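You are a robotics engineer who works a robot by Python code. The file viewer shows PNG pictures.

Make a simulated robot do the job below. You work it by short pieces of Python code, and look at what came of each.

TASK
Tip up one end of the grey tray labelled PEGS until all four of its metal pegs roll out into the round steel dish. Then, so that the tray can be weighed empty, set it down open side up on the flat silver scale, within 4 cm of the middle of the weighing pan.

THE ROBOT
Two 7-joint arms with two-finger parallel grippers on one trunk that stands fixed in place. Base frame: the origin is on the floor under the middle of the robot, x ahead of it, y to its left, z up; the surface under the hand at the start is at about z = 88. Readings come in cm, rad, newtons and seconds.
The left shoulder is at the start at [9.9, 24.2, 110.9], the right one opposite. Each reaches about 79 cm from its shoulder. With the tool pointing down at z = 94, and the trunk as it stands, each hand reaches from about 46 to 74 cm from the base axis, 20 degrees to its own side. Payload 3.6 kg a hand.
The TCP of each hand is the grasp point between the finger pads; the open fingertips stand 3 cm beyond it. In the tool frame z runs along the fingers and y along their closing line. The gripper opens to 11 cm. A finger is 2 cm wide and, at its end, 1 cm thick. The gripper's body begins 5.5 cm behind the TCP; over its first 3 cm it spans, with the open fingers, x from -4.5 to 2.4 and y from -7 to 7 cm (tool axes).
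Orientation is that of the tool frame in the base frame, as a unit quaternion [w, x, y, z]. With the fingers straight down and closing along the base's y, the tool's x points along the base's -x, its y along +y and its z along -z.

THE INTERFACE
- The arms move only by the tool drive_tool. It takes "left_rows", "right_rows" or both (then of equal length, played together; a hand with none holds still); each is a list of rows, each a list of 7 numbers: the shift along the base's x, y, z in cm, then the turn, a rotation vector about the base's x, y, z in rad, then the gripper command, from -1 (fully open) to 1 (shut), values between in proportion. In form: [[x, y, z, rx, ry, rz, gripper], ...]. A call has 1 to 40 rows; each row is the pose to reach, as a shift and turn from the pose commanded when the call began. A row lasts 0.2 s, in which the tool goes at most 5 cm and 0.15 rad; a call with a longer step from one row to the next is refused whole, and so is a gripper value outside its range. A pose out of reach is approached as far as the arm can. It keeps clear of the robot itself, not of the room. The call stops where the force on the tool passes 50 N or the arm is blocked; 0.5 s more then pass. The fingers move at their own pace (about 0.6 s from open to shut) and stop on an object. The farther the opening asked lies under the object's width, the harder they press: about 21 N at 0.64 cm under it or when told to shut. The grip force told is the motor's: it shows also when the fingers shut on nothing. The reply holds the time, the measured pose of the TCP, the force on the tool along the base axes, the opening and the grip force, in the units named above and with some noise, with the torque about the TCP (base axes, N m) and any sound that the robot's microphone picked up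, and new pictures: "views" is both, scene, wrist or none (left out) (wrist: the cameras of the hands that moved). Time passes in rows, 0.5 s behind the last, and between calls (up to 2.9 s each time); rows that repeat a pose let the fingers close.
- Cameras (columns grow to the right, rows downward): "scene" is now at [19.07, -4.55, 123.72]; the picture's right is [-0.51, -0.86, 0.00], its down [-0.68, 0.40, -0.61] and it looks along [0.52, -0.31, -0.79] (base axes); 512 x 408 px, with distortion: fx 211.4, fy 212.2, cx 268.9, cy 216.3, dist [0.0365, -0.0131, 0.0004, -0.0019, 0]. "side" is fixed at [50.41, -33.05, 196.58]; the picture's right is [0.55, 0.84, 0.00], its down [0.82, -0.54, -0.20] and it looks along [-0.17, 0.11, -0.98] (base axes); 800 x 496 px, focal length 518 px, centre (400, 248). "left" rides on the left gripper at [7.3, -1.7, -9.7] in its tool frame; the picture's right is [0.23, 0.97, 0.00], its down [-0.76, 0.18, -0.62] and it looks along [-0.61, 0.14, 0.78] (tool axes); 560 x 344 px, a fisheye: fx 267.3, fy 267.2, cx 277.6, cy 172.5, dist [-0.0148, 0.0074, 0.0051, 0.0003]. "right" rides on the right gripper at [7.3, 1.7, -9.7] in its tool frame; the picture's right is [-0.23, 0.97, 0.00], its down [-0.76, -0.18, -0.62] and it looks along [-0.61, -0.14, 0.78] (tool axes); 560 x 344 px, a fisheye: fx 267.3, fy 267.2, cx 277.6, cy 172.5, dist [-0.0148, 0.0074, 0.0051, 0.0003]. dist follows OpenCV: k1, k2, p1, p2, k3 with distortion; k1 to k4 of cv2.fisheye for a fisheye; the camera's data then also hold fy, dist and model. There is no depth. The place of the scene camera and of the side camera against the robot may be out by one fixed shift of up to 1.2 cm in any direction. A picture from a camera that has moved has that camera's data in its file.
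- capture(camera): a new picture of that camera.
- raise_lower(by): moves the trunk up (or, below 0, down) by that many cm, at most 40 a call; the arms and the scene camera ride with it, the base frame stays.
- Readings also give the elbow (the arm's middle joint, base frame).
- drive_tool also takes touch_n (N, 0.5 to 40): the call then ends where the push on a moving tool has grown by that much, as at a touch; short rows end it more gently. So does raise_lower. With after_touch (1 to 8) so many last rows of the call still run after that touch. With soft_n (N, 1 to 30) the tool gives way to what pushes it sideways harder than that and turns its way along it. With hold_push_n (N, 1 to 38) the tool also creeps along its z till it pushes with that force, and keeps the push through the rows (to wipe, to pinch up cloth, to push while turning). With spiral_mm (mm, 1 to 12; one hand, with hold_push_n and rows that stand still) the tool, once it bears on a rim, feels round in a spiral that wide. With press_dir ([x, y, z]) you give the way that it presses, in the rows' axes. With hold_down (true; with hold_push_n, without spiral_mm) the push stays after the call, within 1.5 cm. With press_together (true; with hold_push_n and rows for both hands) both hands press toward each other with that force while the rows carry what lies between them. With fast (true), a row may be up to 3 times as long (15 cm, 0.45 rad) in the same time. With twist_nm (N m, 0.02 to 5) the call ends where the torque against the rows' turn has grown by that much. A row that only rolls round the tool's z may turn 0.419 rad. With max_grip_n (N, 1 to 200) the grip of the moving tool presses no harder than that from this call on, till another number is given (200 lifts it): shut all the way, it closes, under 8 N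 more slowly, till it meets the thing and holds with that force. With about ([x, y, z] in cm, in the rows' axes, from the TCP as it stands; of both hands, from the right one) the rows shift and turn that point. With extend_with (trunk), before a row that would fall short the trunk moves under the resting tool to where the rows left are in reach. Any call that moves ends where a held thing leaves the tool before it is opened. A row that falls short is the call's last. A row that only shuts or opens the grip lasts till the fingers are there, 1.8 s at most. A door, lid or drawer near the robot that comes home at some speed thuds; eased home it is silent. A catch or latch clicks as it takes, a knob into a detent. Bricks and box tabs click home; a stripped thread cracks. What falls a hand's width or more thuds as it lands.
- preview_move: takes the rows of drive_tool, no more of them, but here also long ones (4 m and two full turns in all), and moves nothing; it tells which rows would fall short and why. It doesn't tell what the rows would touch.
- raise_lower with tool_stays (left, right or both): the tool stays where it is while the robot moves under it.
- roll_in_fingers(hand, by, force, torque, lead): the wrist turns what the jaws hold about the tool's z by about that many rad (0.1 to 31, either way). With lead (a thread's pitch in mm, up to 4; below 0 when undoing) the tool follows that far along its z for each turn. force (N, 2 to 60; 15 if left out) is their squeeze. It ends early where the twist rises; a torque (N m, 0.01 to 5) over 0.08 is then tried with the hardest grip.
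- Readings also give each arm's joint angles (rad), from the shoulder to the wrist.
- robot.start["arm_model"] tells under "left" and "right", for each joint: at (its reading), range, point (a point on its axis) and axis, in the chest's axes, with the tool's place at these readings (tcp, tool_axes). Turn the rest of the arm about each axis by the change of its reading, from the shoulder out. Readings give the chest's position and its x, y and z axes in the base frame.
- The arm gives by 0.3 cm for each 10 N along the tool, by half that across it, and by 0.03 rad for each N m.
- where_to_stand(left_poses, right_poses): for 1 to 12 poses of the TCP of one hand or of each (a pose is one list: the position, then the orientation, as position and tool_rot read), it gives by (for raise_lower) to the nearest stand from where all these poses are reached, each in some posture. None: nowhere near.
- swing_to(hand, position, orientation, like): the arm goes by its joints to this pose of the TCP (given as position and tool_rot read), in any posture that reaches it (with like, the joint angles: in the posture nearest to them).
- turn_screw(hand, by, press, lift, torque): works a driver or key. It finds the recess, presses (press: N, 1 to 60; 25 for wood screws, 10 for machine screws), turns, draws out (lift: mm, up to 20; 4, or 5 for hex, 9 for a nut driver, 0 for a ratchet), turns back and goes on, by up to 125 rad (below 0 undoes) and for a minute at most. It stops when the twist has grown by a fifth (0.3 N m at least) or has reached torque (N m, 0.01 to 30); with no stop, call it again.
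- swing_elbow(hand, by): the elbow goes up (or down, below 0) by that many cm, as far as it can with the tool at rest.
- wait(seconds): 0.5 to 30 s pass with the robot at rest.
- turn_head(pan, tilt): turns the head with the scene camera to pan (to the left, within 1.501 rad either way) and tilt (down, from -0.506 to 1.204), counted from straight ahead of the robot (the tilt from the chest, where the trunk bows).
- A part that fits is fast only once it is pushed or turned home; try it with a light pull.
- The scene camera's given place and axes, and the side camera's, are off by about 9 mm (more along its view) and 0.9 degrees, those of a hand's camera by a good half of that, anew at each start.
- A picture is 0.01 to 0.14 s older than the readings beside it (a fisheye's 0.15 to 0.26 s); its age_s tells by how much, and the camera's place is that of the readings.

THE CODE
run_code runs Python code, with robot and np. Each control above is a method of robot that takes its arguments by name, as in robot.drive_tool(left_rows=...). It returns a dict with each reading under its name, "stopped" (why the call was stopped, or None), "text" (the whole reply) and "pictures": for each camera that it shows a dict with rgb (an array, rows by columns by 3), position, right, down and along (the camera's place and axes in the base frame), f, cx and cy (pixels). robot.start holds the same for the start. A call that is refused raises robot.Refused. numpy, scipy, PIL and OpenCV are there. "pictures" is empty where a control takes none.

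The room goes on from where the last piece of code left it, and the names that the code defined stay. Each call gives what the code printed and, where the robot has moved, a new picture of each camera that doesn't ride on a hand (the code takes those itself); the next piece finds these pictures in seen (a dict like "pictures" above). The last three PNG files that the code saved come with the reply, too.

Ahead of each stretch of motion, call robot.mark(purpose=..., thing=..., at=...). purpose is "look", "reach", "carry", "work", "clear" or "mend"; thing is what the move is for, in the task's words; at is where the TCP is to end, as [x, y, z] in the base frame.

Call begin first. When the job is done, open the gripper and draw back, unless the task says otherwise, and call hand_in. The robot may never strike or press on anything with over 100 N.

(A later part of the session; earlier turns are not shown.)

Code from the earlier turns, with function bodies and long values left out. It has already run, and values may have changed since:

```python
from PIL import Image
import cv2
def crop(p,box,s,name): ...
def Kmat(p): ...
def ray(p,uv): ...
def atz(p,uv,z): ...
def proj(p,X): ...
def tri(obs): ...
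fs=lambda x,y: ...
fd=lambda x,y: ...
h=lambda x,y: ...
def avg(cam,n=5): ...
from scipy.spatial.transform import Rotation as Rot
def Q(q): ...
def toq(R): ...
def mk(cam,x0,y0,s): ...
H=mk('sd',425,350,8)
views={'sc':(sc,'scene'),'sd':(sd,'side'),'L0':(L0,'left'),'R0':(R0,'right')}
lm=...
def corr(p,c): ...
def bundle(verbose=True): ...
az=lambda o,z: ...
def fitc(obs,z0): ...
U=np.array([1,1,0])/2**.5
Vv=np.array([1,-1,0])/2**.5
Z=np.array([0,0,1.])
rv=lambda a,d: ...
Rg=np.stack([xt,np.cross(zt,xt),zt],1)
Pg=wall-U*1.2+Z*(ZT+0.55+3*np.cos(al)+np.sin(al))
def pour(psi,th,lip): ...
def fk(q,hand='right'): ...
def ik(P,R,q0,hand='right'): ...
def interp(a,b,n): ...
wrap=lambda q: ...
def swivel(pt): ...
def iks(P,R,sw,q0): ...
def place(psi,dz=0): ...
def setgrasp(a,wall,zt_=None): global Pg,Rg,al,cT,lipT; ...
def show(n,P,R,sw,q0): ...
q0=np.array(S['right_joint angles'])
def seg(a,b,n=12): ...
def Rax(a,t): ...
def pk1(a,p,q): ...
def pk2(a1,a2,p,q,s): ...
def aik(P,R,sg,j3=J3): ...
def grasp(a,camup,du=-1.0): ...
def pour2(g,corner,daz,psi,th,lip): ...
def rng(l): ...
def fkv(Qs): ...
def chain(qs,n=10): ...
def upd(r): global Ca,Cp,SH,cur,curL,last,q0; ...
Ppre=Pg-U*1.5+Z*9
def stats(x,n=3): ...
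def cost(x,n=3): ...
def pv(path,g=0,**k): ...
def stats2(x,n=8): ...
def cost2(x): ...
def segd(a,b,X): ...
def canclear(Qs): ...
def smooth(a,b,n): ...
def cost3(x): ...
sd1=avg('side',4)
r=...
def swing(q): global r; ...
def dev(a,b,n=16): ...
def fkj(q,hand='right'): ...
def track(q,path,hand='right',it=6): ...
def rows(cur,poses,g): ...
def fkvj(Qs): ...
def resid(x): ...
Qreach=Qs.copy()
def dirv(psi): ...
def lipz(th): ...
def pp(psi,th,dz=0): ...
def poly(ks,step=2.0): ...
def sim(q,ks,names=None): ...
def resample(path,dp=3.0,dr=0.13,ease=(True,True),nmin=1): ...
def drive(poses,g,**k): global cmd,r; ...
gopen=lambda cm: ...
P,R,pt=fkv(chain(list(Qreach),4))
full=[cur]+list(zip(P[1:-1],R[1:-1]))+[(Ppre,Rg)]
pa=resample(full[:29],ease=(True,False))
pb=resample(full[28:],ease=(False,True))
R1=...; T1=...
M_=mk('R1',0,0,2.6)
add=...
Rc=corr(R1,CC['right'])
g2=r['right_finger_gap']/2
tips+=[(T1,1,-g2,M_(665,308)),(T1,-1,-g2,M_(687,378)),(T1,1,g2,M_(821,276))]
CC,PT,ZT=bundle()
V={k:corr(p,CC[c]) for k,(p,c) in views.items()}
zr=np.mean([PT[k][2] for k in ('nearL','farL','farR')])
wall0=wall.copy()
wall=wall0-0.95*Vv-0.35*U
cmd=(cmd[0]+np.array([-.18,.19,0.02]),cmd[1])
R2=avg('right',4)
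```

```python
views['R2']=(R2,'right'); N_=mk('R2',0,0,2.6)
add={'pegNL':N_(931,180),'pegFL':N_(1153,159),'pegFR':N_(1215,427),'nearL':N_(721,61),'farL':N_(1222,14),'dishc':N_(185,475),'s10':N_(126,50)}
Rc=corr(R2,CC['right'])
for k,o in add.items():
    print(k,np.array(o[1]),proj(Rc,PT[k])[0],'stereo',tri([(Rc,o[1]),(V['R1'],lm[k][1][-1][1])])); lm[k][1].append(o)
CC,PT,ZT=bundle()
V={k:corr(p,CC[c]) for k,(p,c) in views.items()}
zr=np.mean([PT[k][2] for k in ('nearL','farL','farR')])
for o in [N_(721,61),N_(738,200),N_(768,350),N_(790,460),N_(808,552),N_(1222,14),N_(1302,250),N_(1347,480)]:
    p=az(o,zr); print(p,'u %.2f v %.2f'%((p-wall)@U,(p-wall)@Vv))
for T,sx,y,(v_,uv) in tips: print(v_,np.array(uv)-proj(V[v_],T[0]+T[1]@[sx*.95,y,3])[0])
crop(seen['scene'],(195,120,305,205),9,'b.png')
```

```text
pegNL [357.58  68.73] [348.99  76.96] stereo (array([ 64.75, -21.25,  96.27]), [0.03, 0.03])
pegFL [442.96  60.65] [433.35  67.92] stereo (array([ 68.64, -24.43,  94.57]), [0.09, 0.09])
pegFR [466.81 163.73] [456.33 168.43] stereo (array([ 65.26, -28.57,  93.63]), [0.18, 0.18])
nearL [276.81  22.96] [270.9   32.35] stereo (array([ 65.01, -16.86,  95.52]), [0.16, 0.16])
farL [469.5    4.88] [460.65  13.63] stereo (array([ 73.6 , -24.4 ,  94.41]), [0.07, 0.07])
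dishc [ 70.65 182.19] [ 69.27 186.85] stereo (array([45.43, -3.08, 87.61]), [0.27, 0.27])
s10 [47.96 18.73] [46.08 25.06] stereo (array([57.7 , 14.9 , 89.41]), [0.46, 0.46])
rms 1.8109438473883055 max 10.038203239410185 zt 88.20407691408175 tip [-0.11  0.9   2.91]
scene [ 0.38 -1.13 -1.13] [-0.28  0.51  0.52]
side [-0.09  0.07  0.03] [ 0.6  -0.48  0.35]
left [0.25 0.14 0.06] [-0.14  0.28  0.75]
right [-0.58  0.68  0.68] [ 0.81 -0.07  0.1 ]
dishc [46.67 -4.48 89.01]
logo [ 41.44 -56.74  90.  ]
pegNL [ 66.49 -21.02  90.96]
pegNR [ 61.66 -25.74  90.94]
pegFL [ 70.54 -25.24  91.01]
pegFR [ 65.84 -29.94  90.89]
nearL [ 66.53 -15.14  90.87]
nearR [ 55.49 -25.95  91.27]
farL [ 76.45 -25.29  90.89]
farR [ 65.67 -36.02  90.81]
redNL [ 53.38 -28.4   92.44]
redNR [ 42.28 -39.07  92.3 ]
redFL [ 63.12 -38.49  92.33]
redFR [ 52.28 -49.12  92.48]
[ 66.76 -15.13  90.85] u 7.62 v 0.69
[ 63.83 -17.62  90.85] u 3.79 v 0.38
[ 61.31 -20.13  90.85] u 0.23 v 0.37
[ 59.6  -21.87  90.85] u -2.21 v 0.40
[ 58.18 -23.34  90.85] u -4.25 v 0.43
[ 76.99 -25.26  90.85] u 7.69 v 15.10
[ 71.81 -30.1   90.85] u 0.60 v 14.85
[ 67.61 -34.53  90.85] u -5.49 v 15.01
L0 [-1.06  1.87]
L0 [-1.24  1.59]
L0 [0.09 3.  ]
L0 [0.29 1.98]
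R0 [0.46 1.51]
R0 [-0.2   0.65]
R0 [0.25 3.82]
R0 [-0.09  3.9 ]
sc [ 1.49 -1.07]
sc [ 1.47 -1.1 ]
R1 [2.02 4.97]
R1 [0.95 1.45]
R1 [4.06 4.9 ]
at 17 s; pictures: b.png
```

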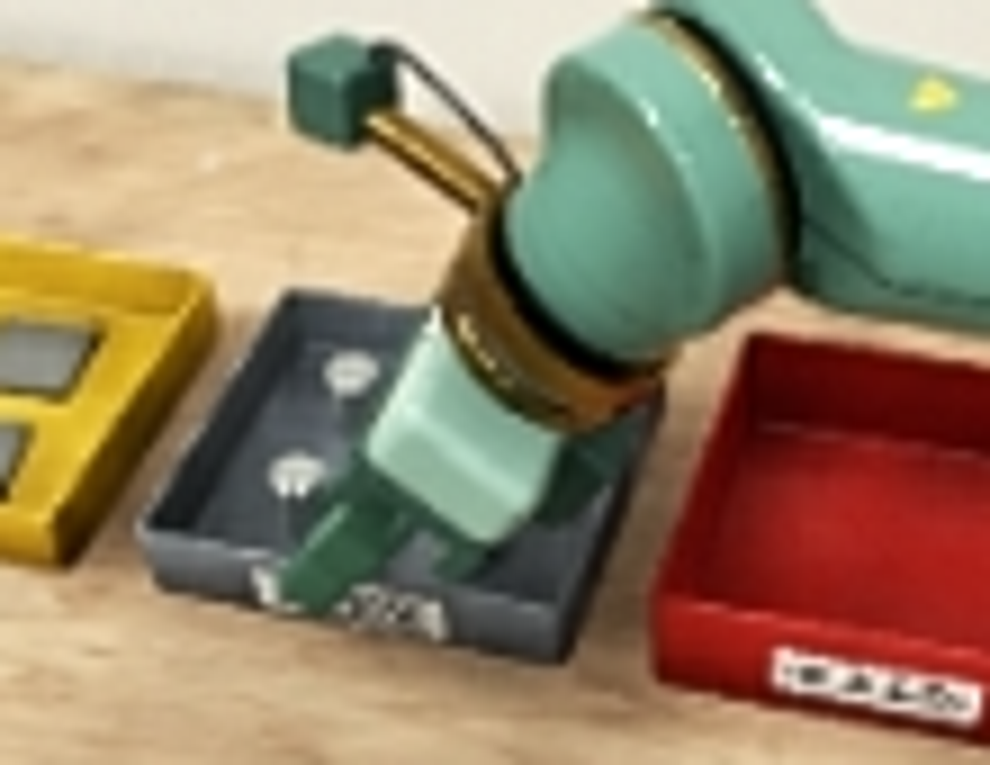

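```python
r=robot.wait(seconds=0.5); upd(r); print(r['clock'],cur[0],r['right_wrist_force'],r['right_moment'])
R3=avg('right',3); crop(R3,(0,0,560,344),2.6,'a.png')
def lk(a,b,uv):
    ga,gb=[cv2.cvtColor(x['rgb'],cv2.COLOR_RGB2GRAY) for x in (a,b)]
    return cv2.calcOpticalFlowPyrLK(ga,gb,np.array(uv,np.float32).reshape(-1,1,2),None,winSize=(25,25))[0].reshape(-1,2)
views['R3']=(R3,'right')
for k in lm: lm[k][1][:]=[o for o in lm[k][1] if o[0] not in ('R1','R2')]
for k,o in add.items():
    n=lk(R2,R3,[o[1]])[0]; print(k,n-o[1]); lm[k][1].append(('R3',tuple(n)))
CC,PT,ZT=bundle()
V={k:corr(p,CC[c]) for k,(p,c) in views.items()}
print('wall mid',(PT['nearL']+(PT['nearL']+PT['farR']-PT['farL']))/2,wall)
```

```text
17.5 [ 60.09 -20.87  94.36] [0.3, -0.5, -0.8] [0.05, 0.0, 0.01]
pegNL [-0.67  0.61]
pegFL [-1.19  0.45]
pegFR [-1.15  0.06]
nearL [-0.44  0.77]
farL [-1.03  0.65]
dishc [0.23 0.17]
s10 [0.13 0.51]
rms 0.6170068027992265 max 3.4617107348948415 zt 87.84081470126618 tip [0.02 0.92 2.95]
scene [ 0.52 -1.01 -1.13] [-0.15  0.2   0.26]
side [-0.23 -0.26 -0.66] [ 0.28 -0.41 -0.02]
left [ 0.21 -0.07  0.03] [-0.51  0.56  0.39]
right [-0.59  0.34  0.52] [-0.01 -0.05 -0.23]
dishc [46.71 -4.44 88.97]
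logo [ 41.92 -57.12  89.66]
pegNL [ 66.91 -20.88  90.65]
pegNR [ 62.15 -25.7   90.67]
pegFL [ 71.16 -25.16  90.59]
pegFR [ 66.35 -29.97  90.64]
nearL [ 66.89 -14.93  90.65]
nearR [ 55.92 -25.95  90.97]
farL [ 77.2  -25.11  90.65]
farR [ 66.26 -36.05  90.54]
redNL [ 53.77 -28.43  92.18]
redNR [ 42.64 -39.27  91.96]
redFL [ 63.7  -38.56  92.07]
redFR [ 52.82 -49.36  92.17]
wall mid [ 61.41 -20.4   90.6 ] [ 60.88 -20.03   0.  ]
at 17 s; pictures: scene, side, a.png
```

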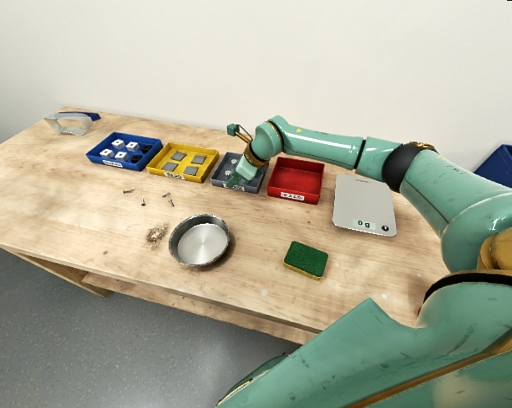

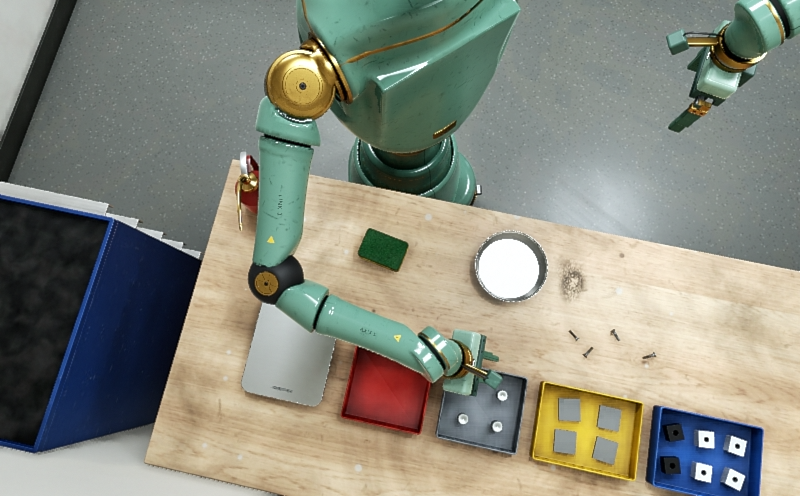

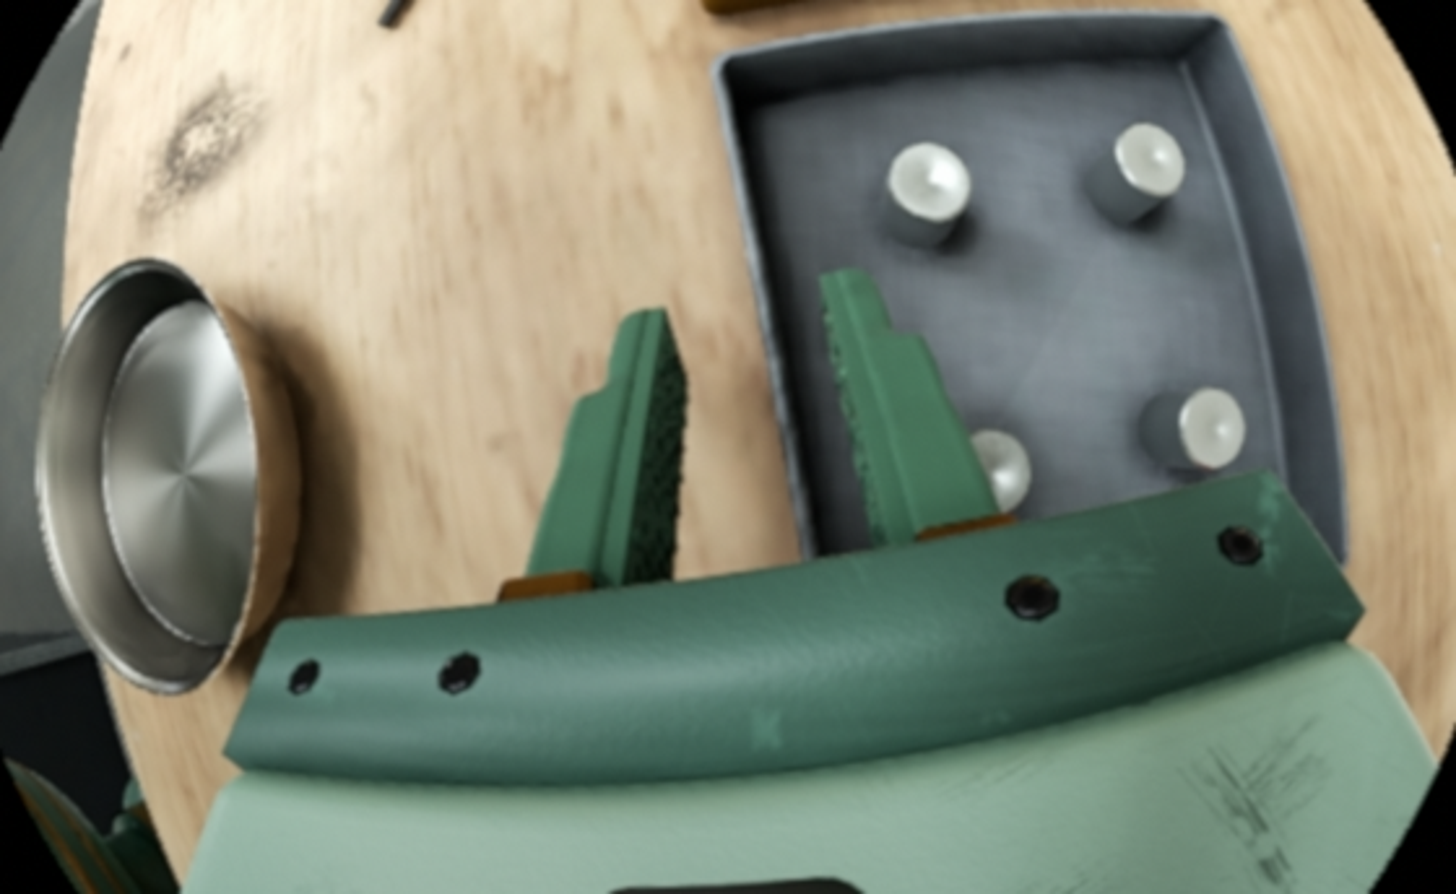

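```python
wall=wall+0.42*Vv+0.15*U; setgrasp(38,wall)
cmd=(cmd[0]+np.array([-.07,-.1,-.04]),cmd[1])
robot.mark(purpose='reach',thing='grey tray labelled PEGS',at=[float(Pg[0]),float(Pg[1]),91.1])
zs=[93.6,92.6,91.9,91.6,91.42,91.28,91.16,91.05]
ps=[(np.r_[cmd[0][:2]+(Pg[:2]-cmd[0][:2])*min(1,(i+1)/2),z],Rg) for i,z in enumerate(zs)]
drive(ps,gopen(3.0),touch_n=3)
crop(avg('right',1),(0,0,560,344),2.6,'a.png'); crop(avg('scene',2),(195,120,305,205),9,'b.png')
```

```text
t 20.1 stop stopped in row 8 (right hand): the force on the tool changed by as much as was asked; the commanded pose now lies on the row's line, as far along as the tool got n 8 pos [ 60.66 -20.97  91.35] err [ 0.08 -0.05  0.3 ] rot 0.003 q [ 1.08  0.73 -1.15  1.41 -2.1   0.98 -0.52] el [27.03, -43.08, 109.77] F [-1.0, 0.0, 1.8] M [0.02, 0.02, 0.0] gap 3.02 0.1
    right joints allow a turn about the tool's z of: [4.014, -2.618]
    stopped in row 8 (right hand): the force on the tool changed by as much as was asked; the commanded pose now lies on the row's line, as far along as the tool got
at 20 s; pictures: scene, side, a.png, b.png
```

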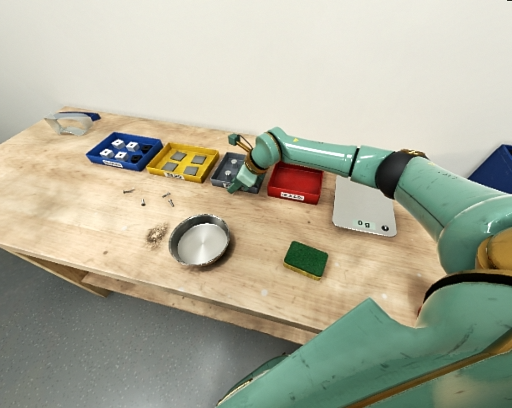

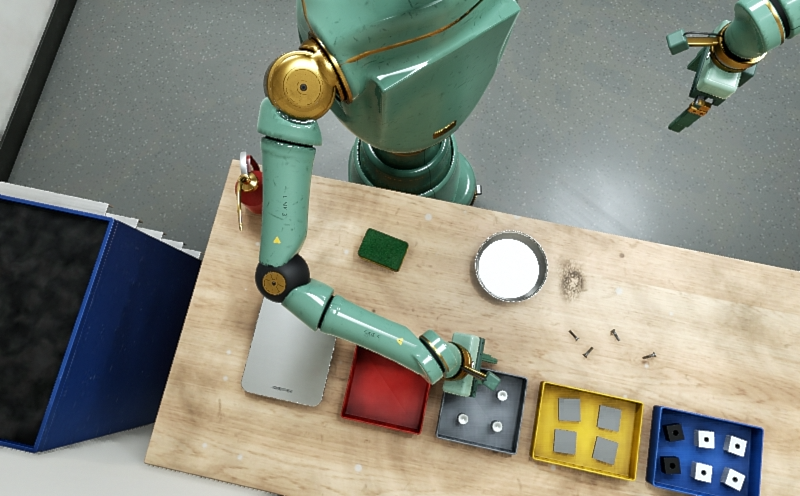

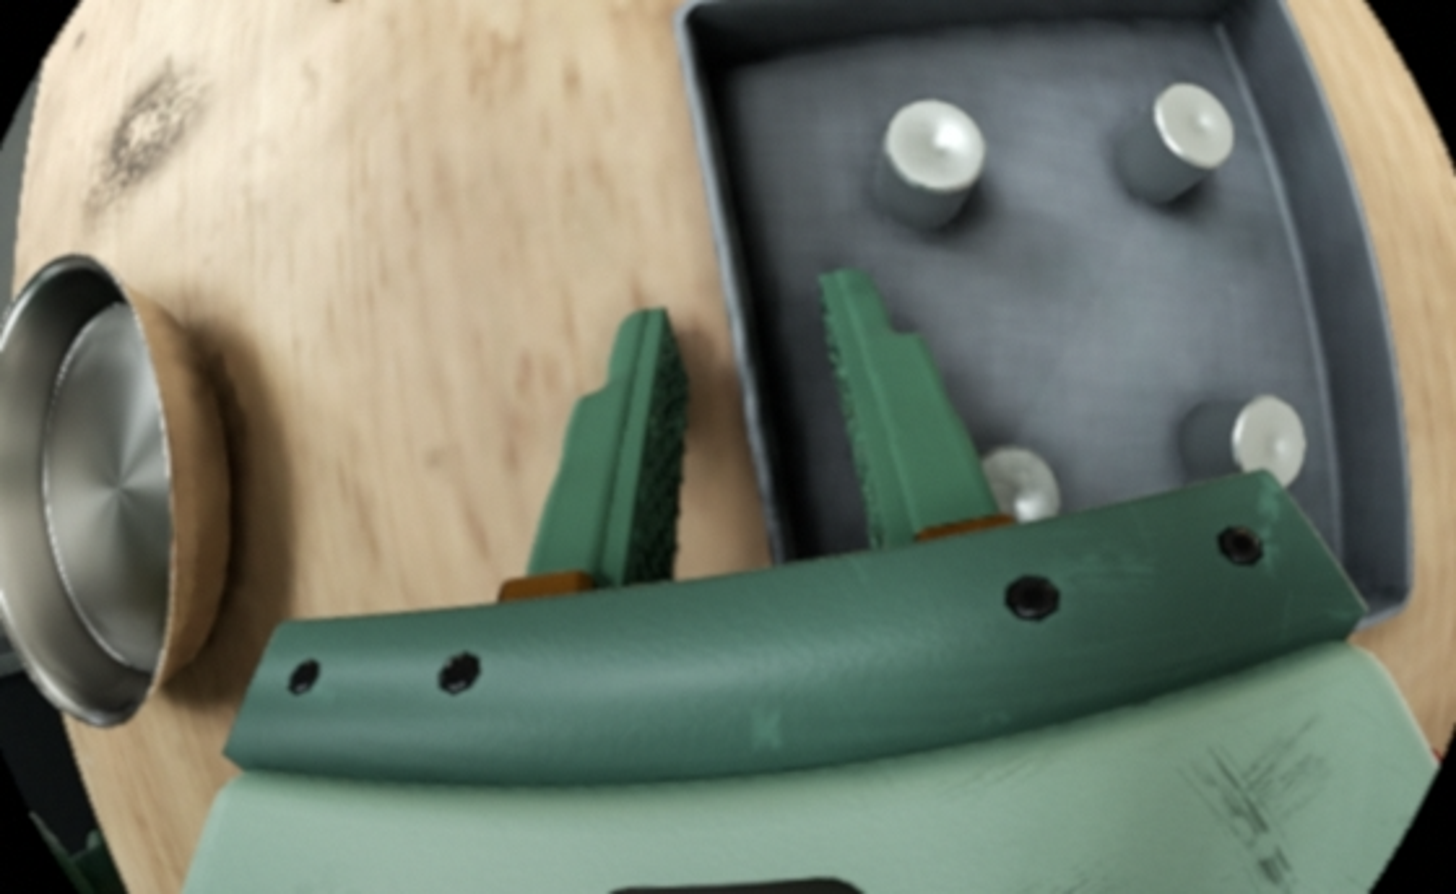

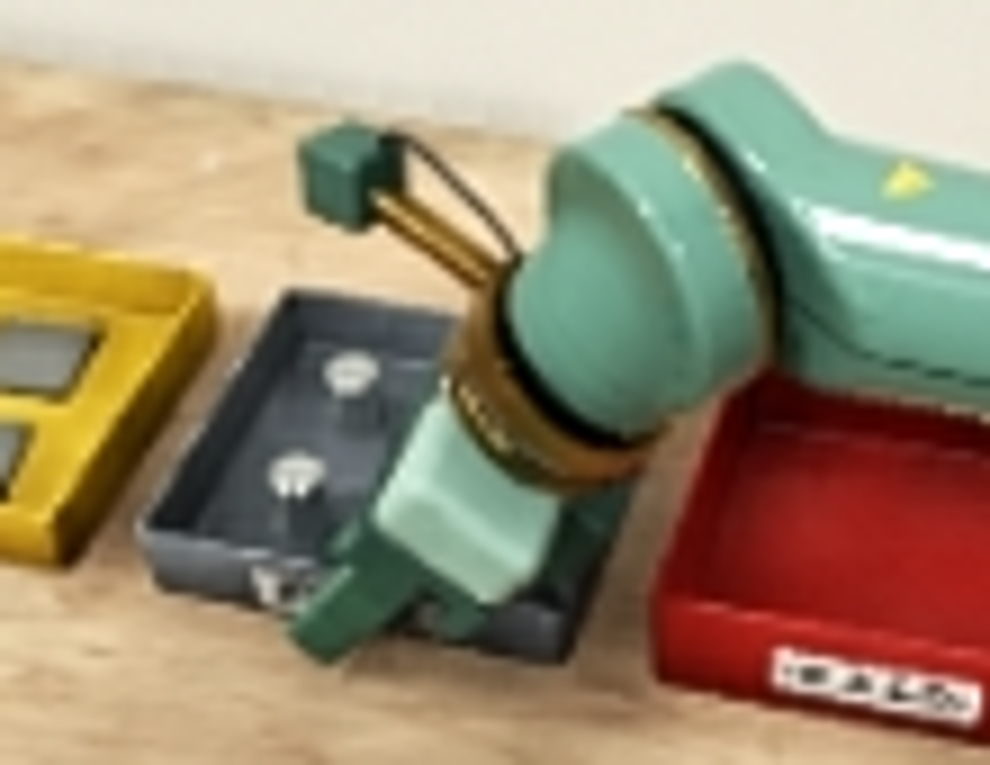

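```python
p=(cmd[0]+Z*0.12,cmd[1])
drive([p]*3,[gopen(2.0),1,1])
Tg=cur; Rg0=avg('right',1)
robot.mark(purpose='carry',thing='grey tray labelled PEGS',at=[float(x) for x in pp(-45,10)[0]])
ps=smooth(cmd,(cmd[0]+Z*6.5-Vv*1.5,cmd[1]),7)
drive(ps,1)
r=robot.wait(seconds=1); upd(r); print(r['right_wrist_force'],r['right_moment'],r['right_finger_gap'])
Rl=avg('right',2)
Image.fromarray(np.vstack([Rg0['rgb'],Rl['rgb']])).resize((1120,1376),Image.BICUBIC).save('a.png'); crop(avg('scene',2),(195,110,305,205),9,'b.png')
```

```text
t 21.0 stop None n 3 pos [ 60.72 -21.03  91.46] err [ 0.06 -0.06 -0.01] rot 0.002 q [ 1.08  0.74 -1.15  1.41 -2.1   0.98 -0.52] el [27.17, -43.0, 109.78] F [-0.2, -0.8, 1.0] M [0.08, -0.06, -0.01] gap 0.26 21.2
    right joints allow a turn about the tool's z of: [4.014, -2.618]
t 22.9 stop stopped in row 7 (right hand): the held thing left the tool; the commanded pose is now the measured one n 7 pos [ 59.74 -19.99  97.94] err [ 0.14 -0.08 -0.03] rot 0.002 q [ 1.18  0.79 -1.15  1.57 -2.15  1.12 -0.42] el [27.46, -44.49, 112.69] F [-0.2, 0.3, 0.7] M [-0.01, 0.03, 0.01] gap 0.0 16.3
    right joints allow a turn about the tool's z of: [3.84, -2.618]
    stopped in row 7 (right hand): the held thing left the tool; the commanded pose is now the measured one
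[0.1, 0.3, -0.3] [-0.01, -0.01, 0.0] 0.0
at 24 s; pictures: scene, side, a.png, b.png
```

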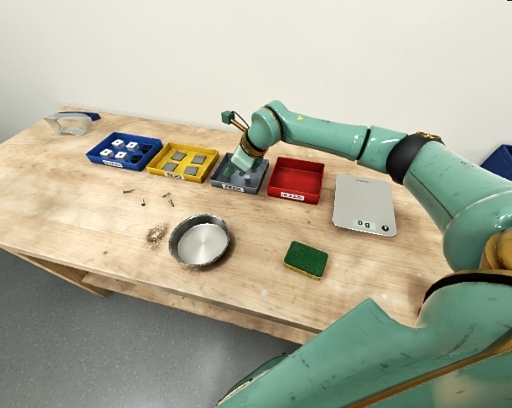

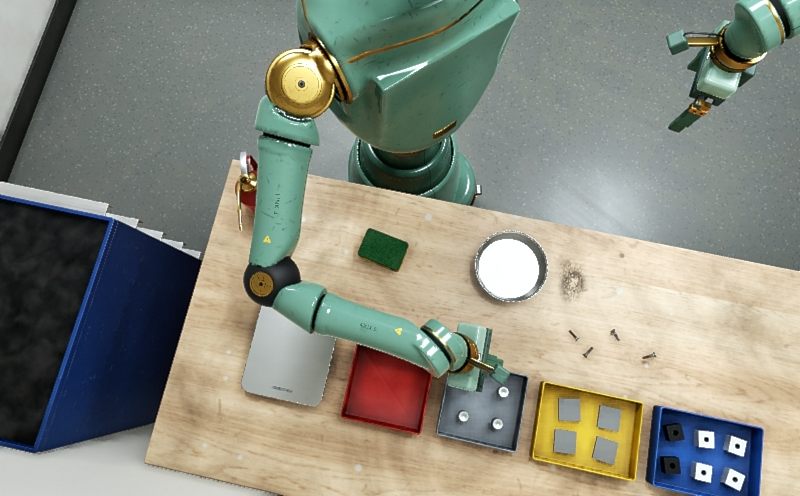

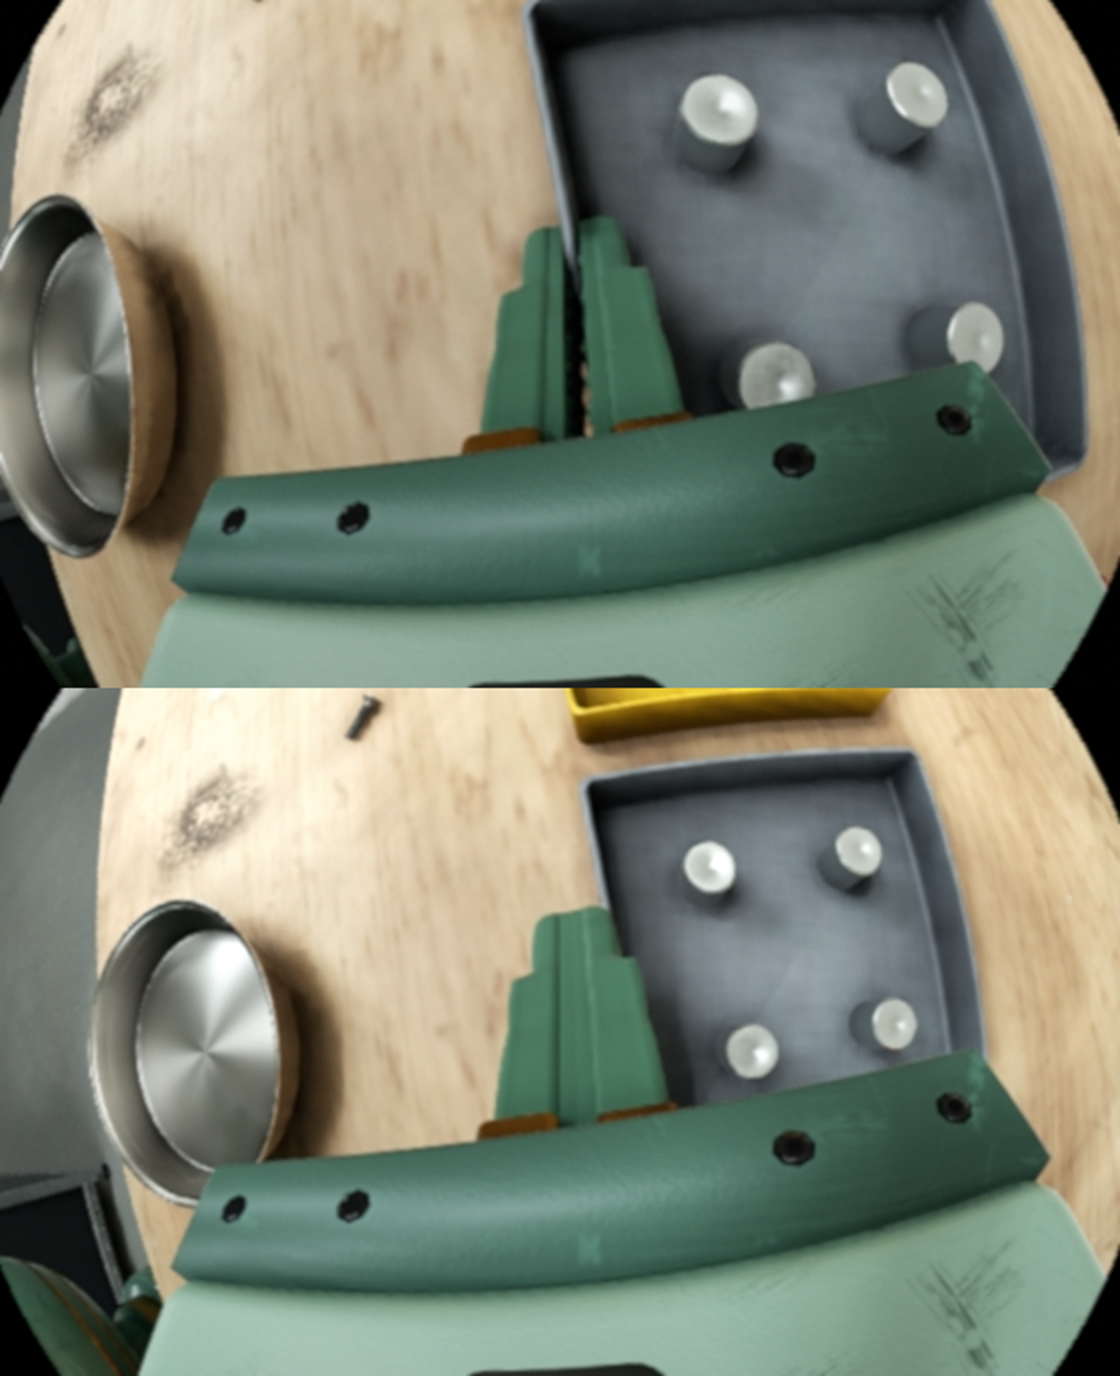

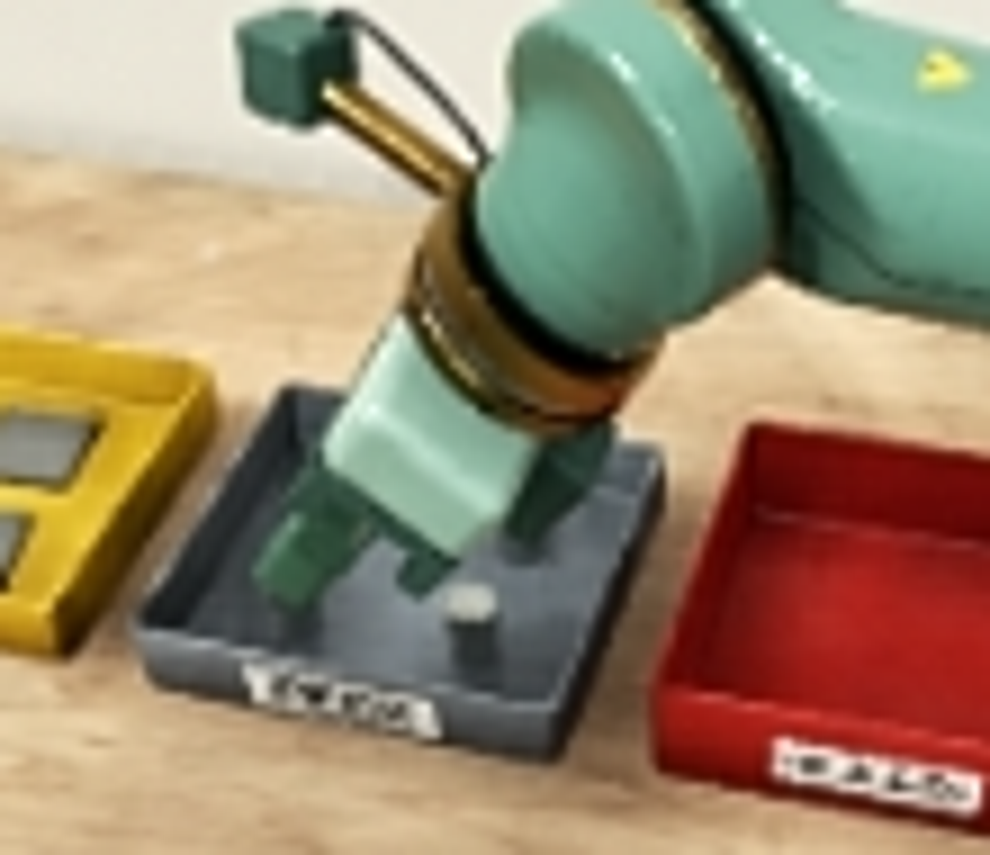

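```python
Rl=avg('right',4); sd2=avg('side',4); sc2=avg('scene',4)
V['Rl']=corr(Rl,CC['right']); O_=lambda x,y:('Rl',(x/2-.5,(y-688)/2-.5))
for k,o in {'nearL':O_(586,783),'farL':O_(914,751),'pegNL':O_(710,867),'pegFL':O_(858,852),'pegNR':O_(752,1051),'pegFR':O_(894,1024)}.items():
    d=az(o,PT[k][2])-PT[k]; print(k,'du %.2f dv %.2f'%(d@U,d@Vv))
for k,o in {'nearL':H(812,229),'farL':H(724,830),'farR':H(96,694),'pegFL':H(578,612),'pegFR':H(305,551),'pegNL':H(619,365)}.items():
    ga,gb=[cv2.cvtColor(x['rgb'],cv2.COLOR_RGB2GRAY) for x in (sd1,sd2)]
    n=cv2.calcOpticalFlowPyrLK(ga,gb,np.array([o[1]],np.float32).reshape(-1,1,2),np.array([o[1]],np.float32).reshape(-1,1,2)+np.float32([1,-3]),winSize=(13,13),maxLevel=0,flags=cv2.OPTFLOW_USE_INITIAL_FLOW)[0].ravel()
    d=az(('sd',n),90.6)-az(o,90.6); print('side',k,'du %.2f dv %.2f'%(d@U,d@Vv))
Image.fromarray(np.hstack([sd1['rgb'][350:465,425:540],sd2['rgb'][350:465,425:540]])).resize((1380,690),Image.BICUBIC).save('a.png')
crop(Rg0,(220,80,380,230),7,'b.png')
```

```text
nearL du 0.21 dv -0.50
farL du 0.05 dv -0.59
pegNL du 0.17 dv -0.91
pegFL du 0.06 dv -0.78
pegNR du 0.12 dv -0.76
pegFR du 0.12 dv -0.80
side nearL du 0.12 dv -0.38
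side farL du -0.05 dv -0.41
side farR du -0.01 dv -0.60
side pegFL du 0.01 dv -0.50
side pegFR du 0.00 dv -0.53
side pegNL du 0.11 dv -0.72
at 24 s; pictures: a.png, b.png
```

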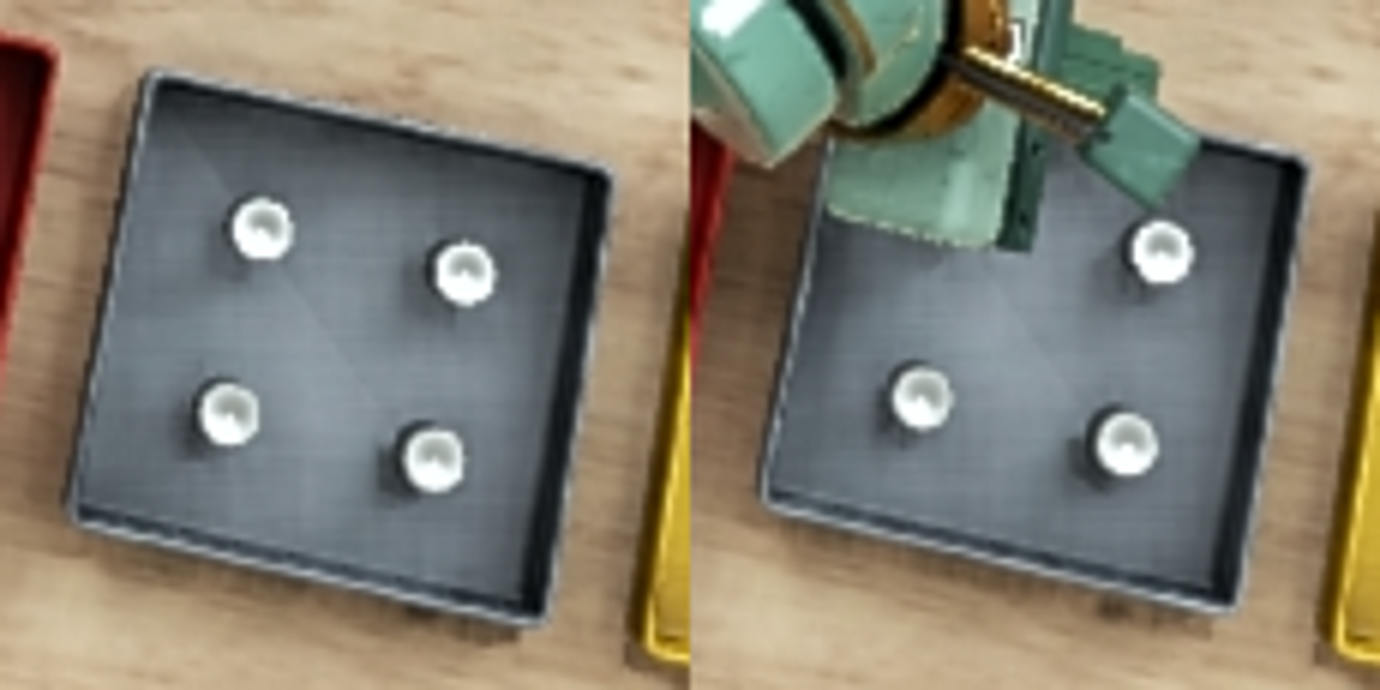

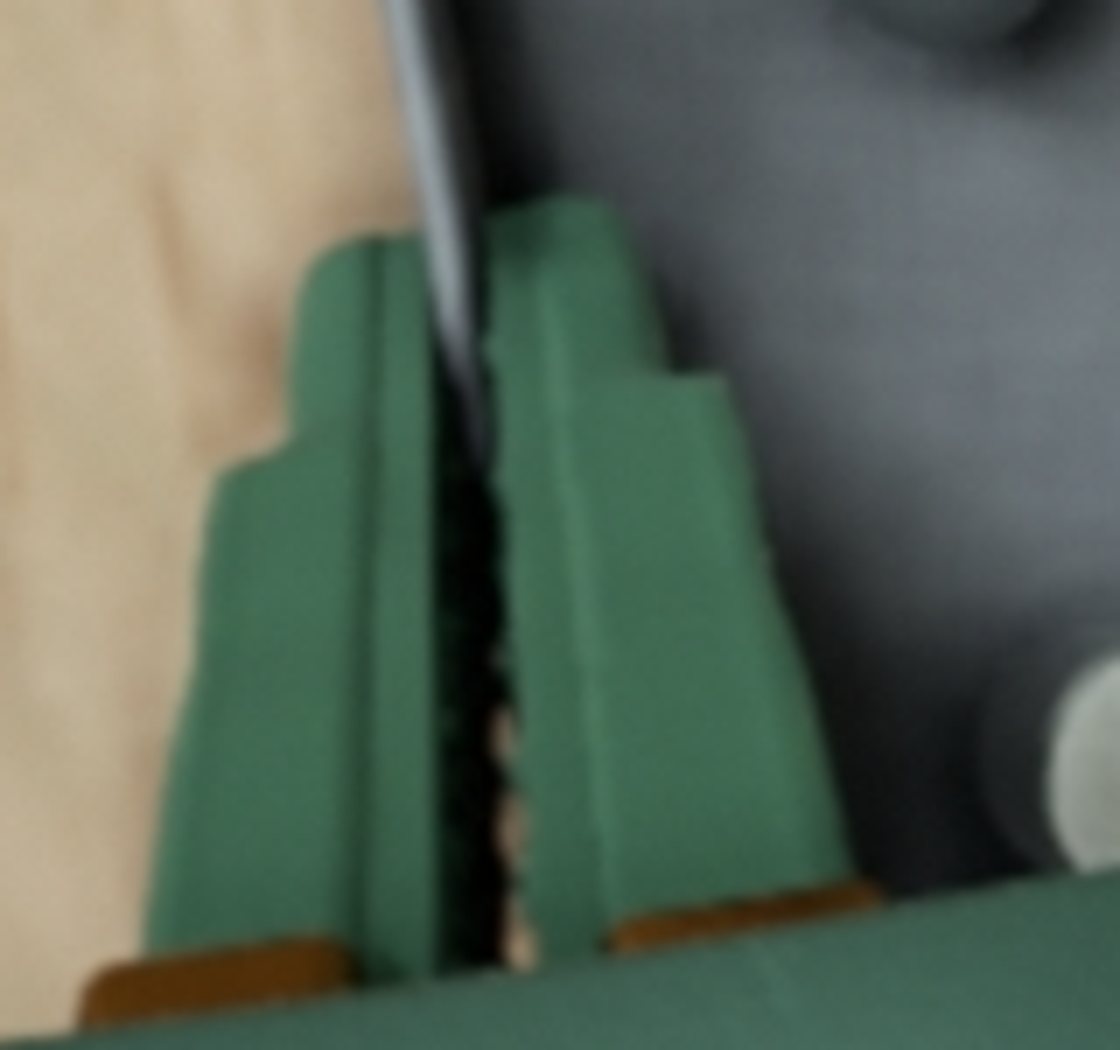

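```python
for k in ('nearL','nearR','farL','farR'): PT[k]=PT[k]-0.52*Vv+0.1*U; PT[k][2]=90.9
ZT=88.1
wall=wall-0.5*Vv+0.1*U; setgrasp(20,wall+0.5*U); print(Pg)
robot.mark(purpose='mend',thing='grey tray labelled PEGS',at=[float(Pg[0]),float(Pg[1]),91.6])
drive(smooth(cmd,(np.r_[Pg[:2],95.0],Rg),5),gopen(2.8))
ps=[(np.r_[Pg[:2],z],Rg) for z in (93.6,92.5,92.0,91.78,91.62,91.5,91.38,91.26)]
drive(ps,gopen(2.8),touch_n=3)
drive([(cmd[0]+Z*0.06,cmd[1])]*3,[gopen(1.8),1,1])
Tg=cur; pics=[]
def rd():
    global r
    r=robot.wait(seconds=0.8); upd(r); F_=np.array(r['right_wrist_force']); Mo=np.array(r['right_moment'])
    print('  dz %.2f'%(cur[0][2]-Tg[0][2]),'F uvz',np.array([F_@U,F_@Vv,F_[2]]),'M uvz %.3f %.3f %.3f'%(Mo@U,Mo@Vv,Mo[2]),'gap',r['right_finger_gap'],r['right_gripper_force']); pics.append(avg('right',1)); return r['right_finger_gap']
g0=rd()
for dz in (0.4,0.5):
    drive([(cmd[0]+Z*dz*s,cmd[1]) for s in (.5,1)],1); g=rd()
    if r['stopped'] or abs(g-g0)>.15: break
Image.fromarray(np.vstack([p['rgb'][:260,180:] for p in pics])).resize((760,520*len(pics)),Image.BICUBIC).save('a.png'); crop(avg('scene',2),(195,110,305,205),9,'b.png')
```

```text
[ 60.65 -20.15  91.81]
t 26.0 stop None n 5 pos [ 60.52 -20.05  94.95] err [-0.13  0.1  -0.05] rot 0.004 q [ 1.34  0.63 -1.34  1.32 -2.2   1.41 -0.53] el [31.41, -39.96, 114.91] F [-0.3, 0.1, 0.0] M [0.0, 0.01, -0.03] gap 2.83 0.1
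    right joints allow a turn about the tool's z of: [3.84, -2.618]
t 28.8 stop stopped in row 8 (right hand): the force on the tool changed by as much as was asked; the commanded pose now lies on the row's line, as far along as the tool got n 8 pos [ 60.46 -20.11  91.53] err [-0.19  0.04  0.27] rot 0.004 q [ 1.28  0.6  -1.34  1.27 -2.2   1.33 -0.53] el [31.55, -39.3, 113.09] F [-0.3, 0.1, 0.9] M [0.01, -0.02, 0.01] gap 2.8 0.1
    right joints allow a turn about the tool's z of: [3.84, -2.618]
    stopped in row 8 (right hand): the force on the tool changed by as much as was asked; the commanded pose now lies on the row's line, as far along as the tool got
t 30.4 stop None n 3 pos [ 60.59 -20.03  91.57] err [ 0.13  0.08 -0.02] rot 0.003 q [ 1.29  0.6  -1.34  1.26 -2.2   1.34 -0.54] el [31.35, -39.5, 113.16] F [-0.2, -0.1, -0.9] M [-0.08, 0.04, -0.02] gap 0.27 20.7
    right joints allow a turn about the tool's z of: [3.84, -2.618]
  dz -0.01 F uvz [0.07 0.21 0.7 ] M uvz -0.049 -0.078 0.010 gap 0.27 21.4
t 32.0 stop None n 2 pos [ 60.63 -20.12  91.99] err [ 0.17 -0.01 -0.  ] rot 0.008 q [ 1.29  0.6  -1.34  1.27 -2.2   1.35 -0.54] el [31.58, -39.58, 113.57] F [0.7, 0.2, -1.2] M [0.12, 0.1, 0.0] gap 0.27 20.9
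    right joints allow a turn about the tool's z of: [3.84, -2.618]
  dz 0.40 F uvz [ 1.41 -0.14 -2.2 ] M uvz 0.141 0.000 -0.010 gap 0.27 20.6
t 33.7 stop None n 2 pos [ 60.59 -20.06  92.58] err [0.13 0.05 0.09] rot 0.008 q [ 1.3   0.61 -1.34  1.28 -2.2   1.36 -0.54] el [31.78, -39.71, 113.85] F [-0.7, -0.3, -1.9] M [0.07, 0.12, 0.01] gap 0.27 20.9
    right joints allow a turn about the tool's z of: [3.84, -2.618]
  dz 0.99 F uvz [ 0.28  0.28 -2.6 ] M uvz 0.127 0.028 0.000 gap 0.27 20.8
at 34 s; pictures: scene, side, a.png, b.png
```

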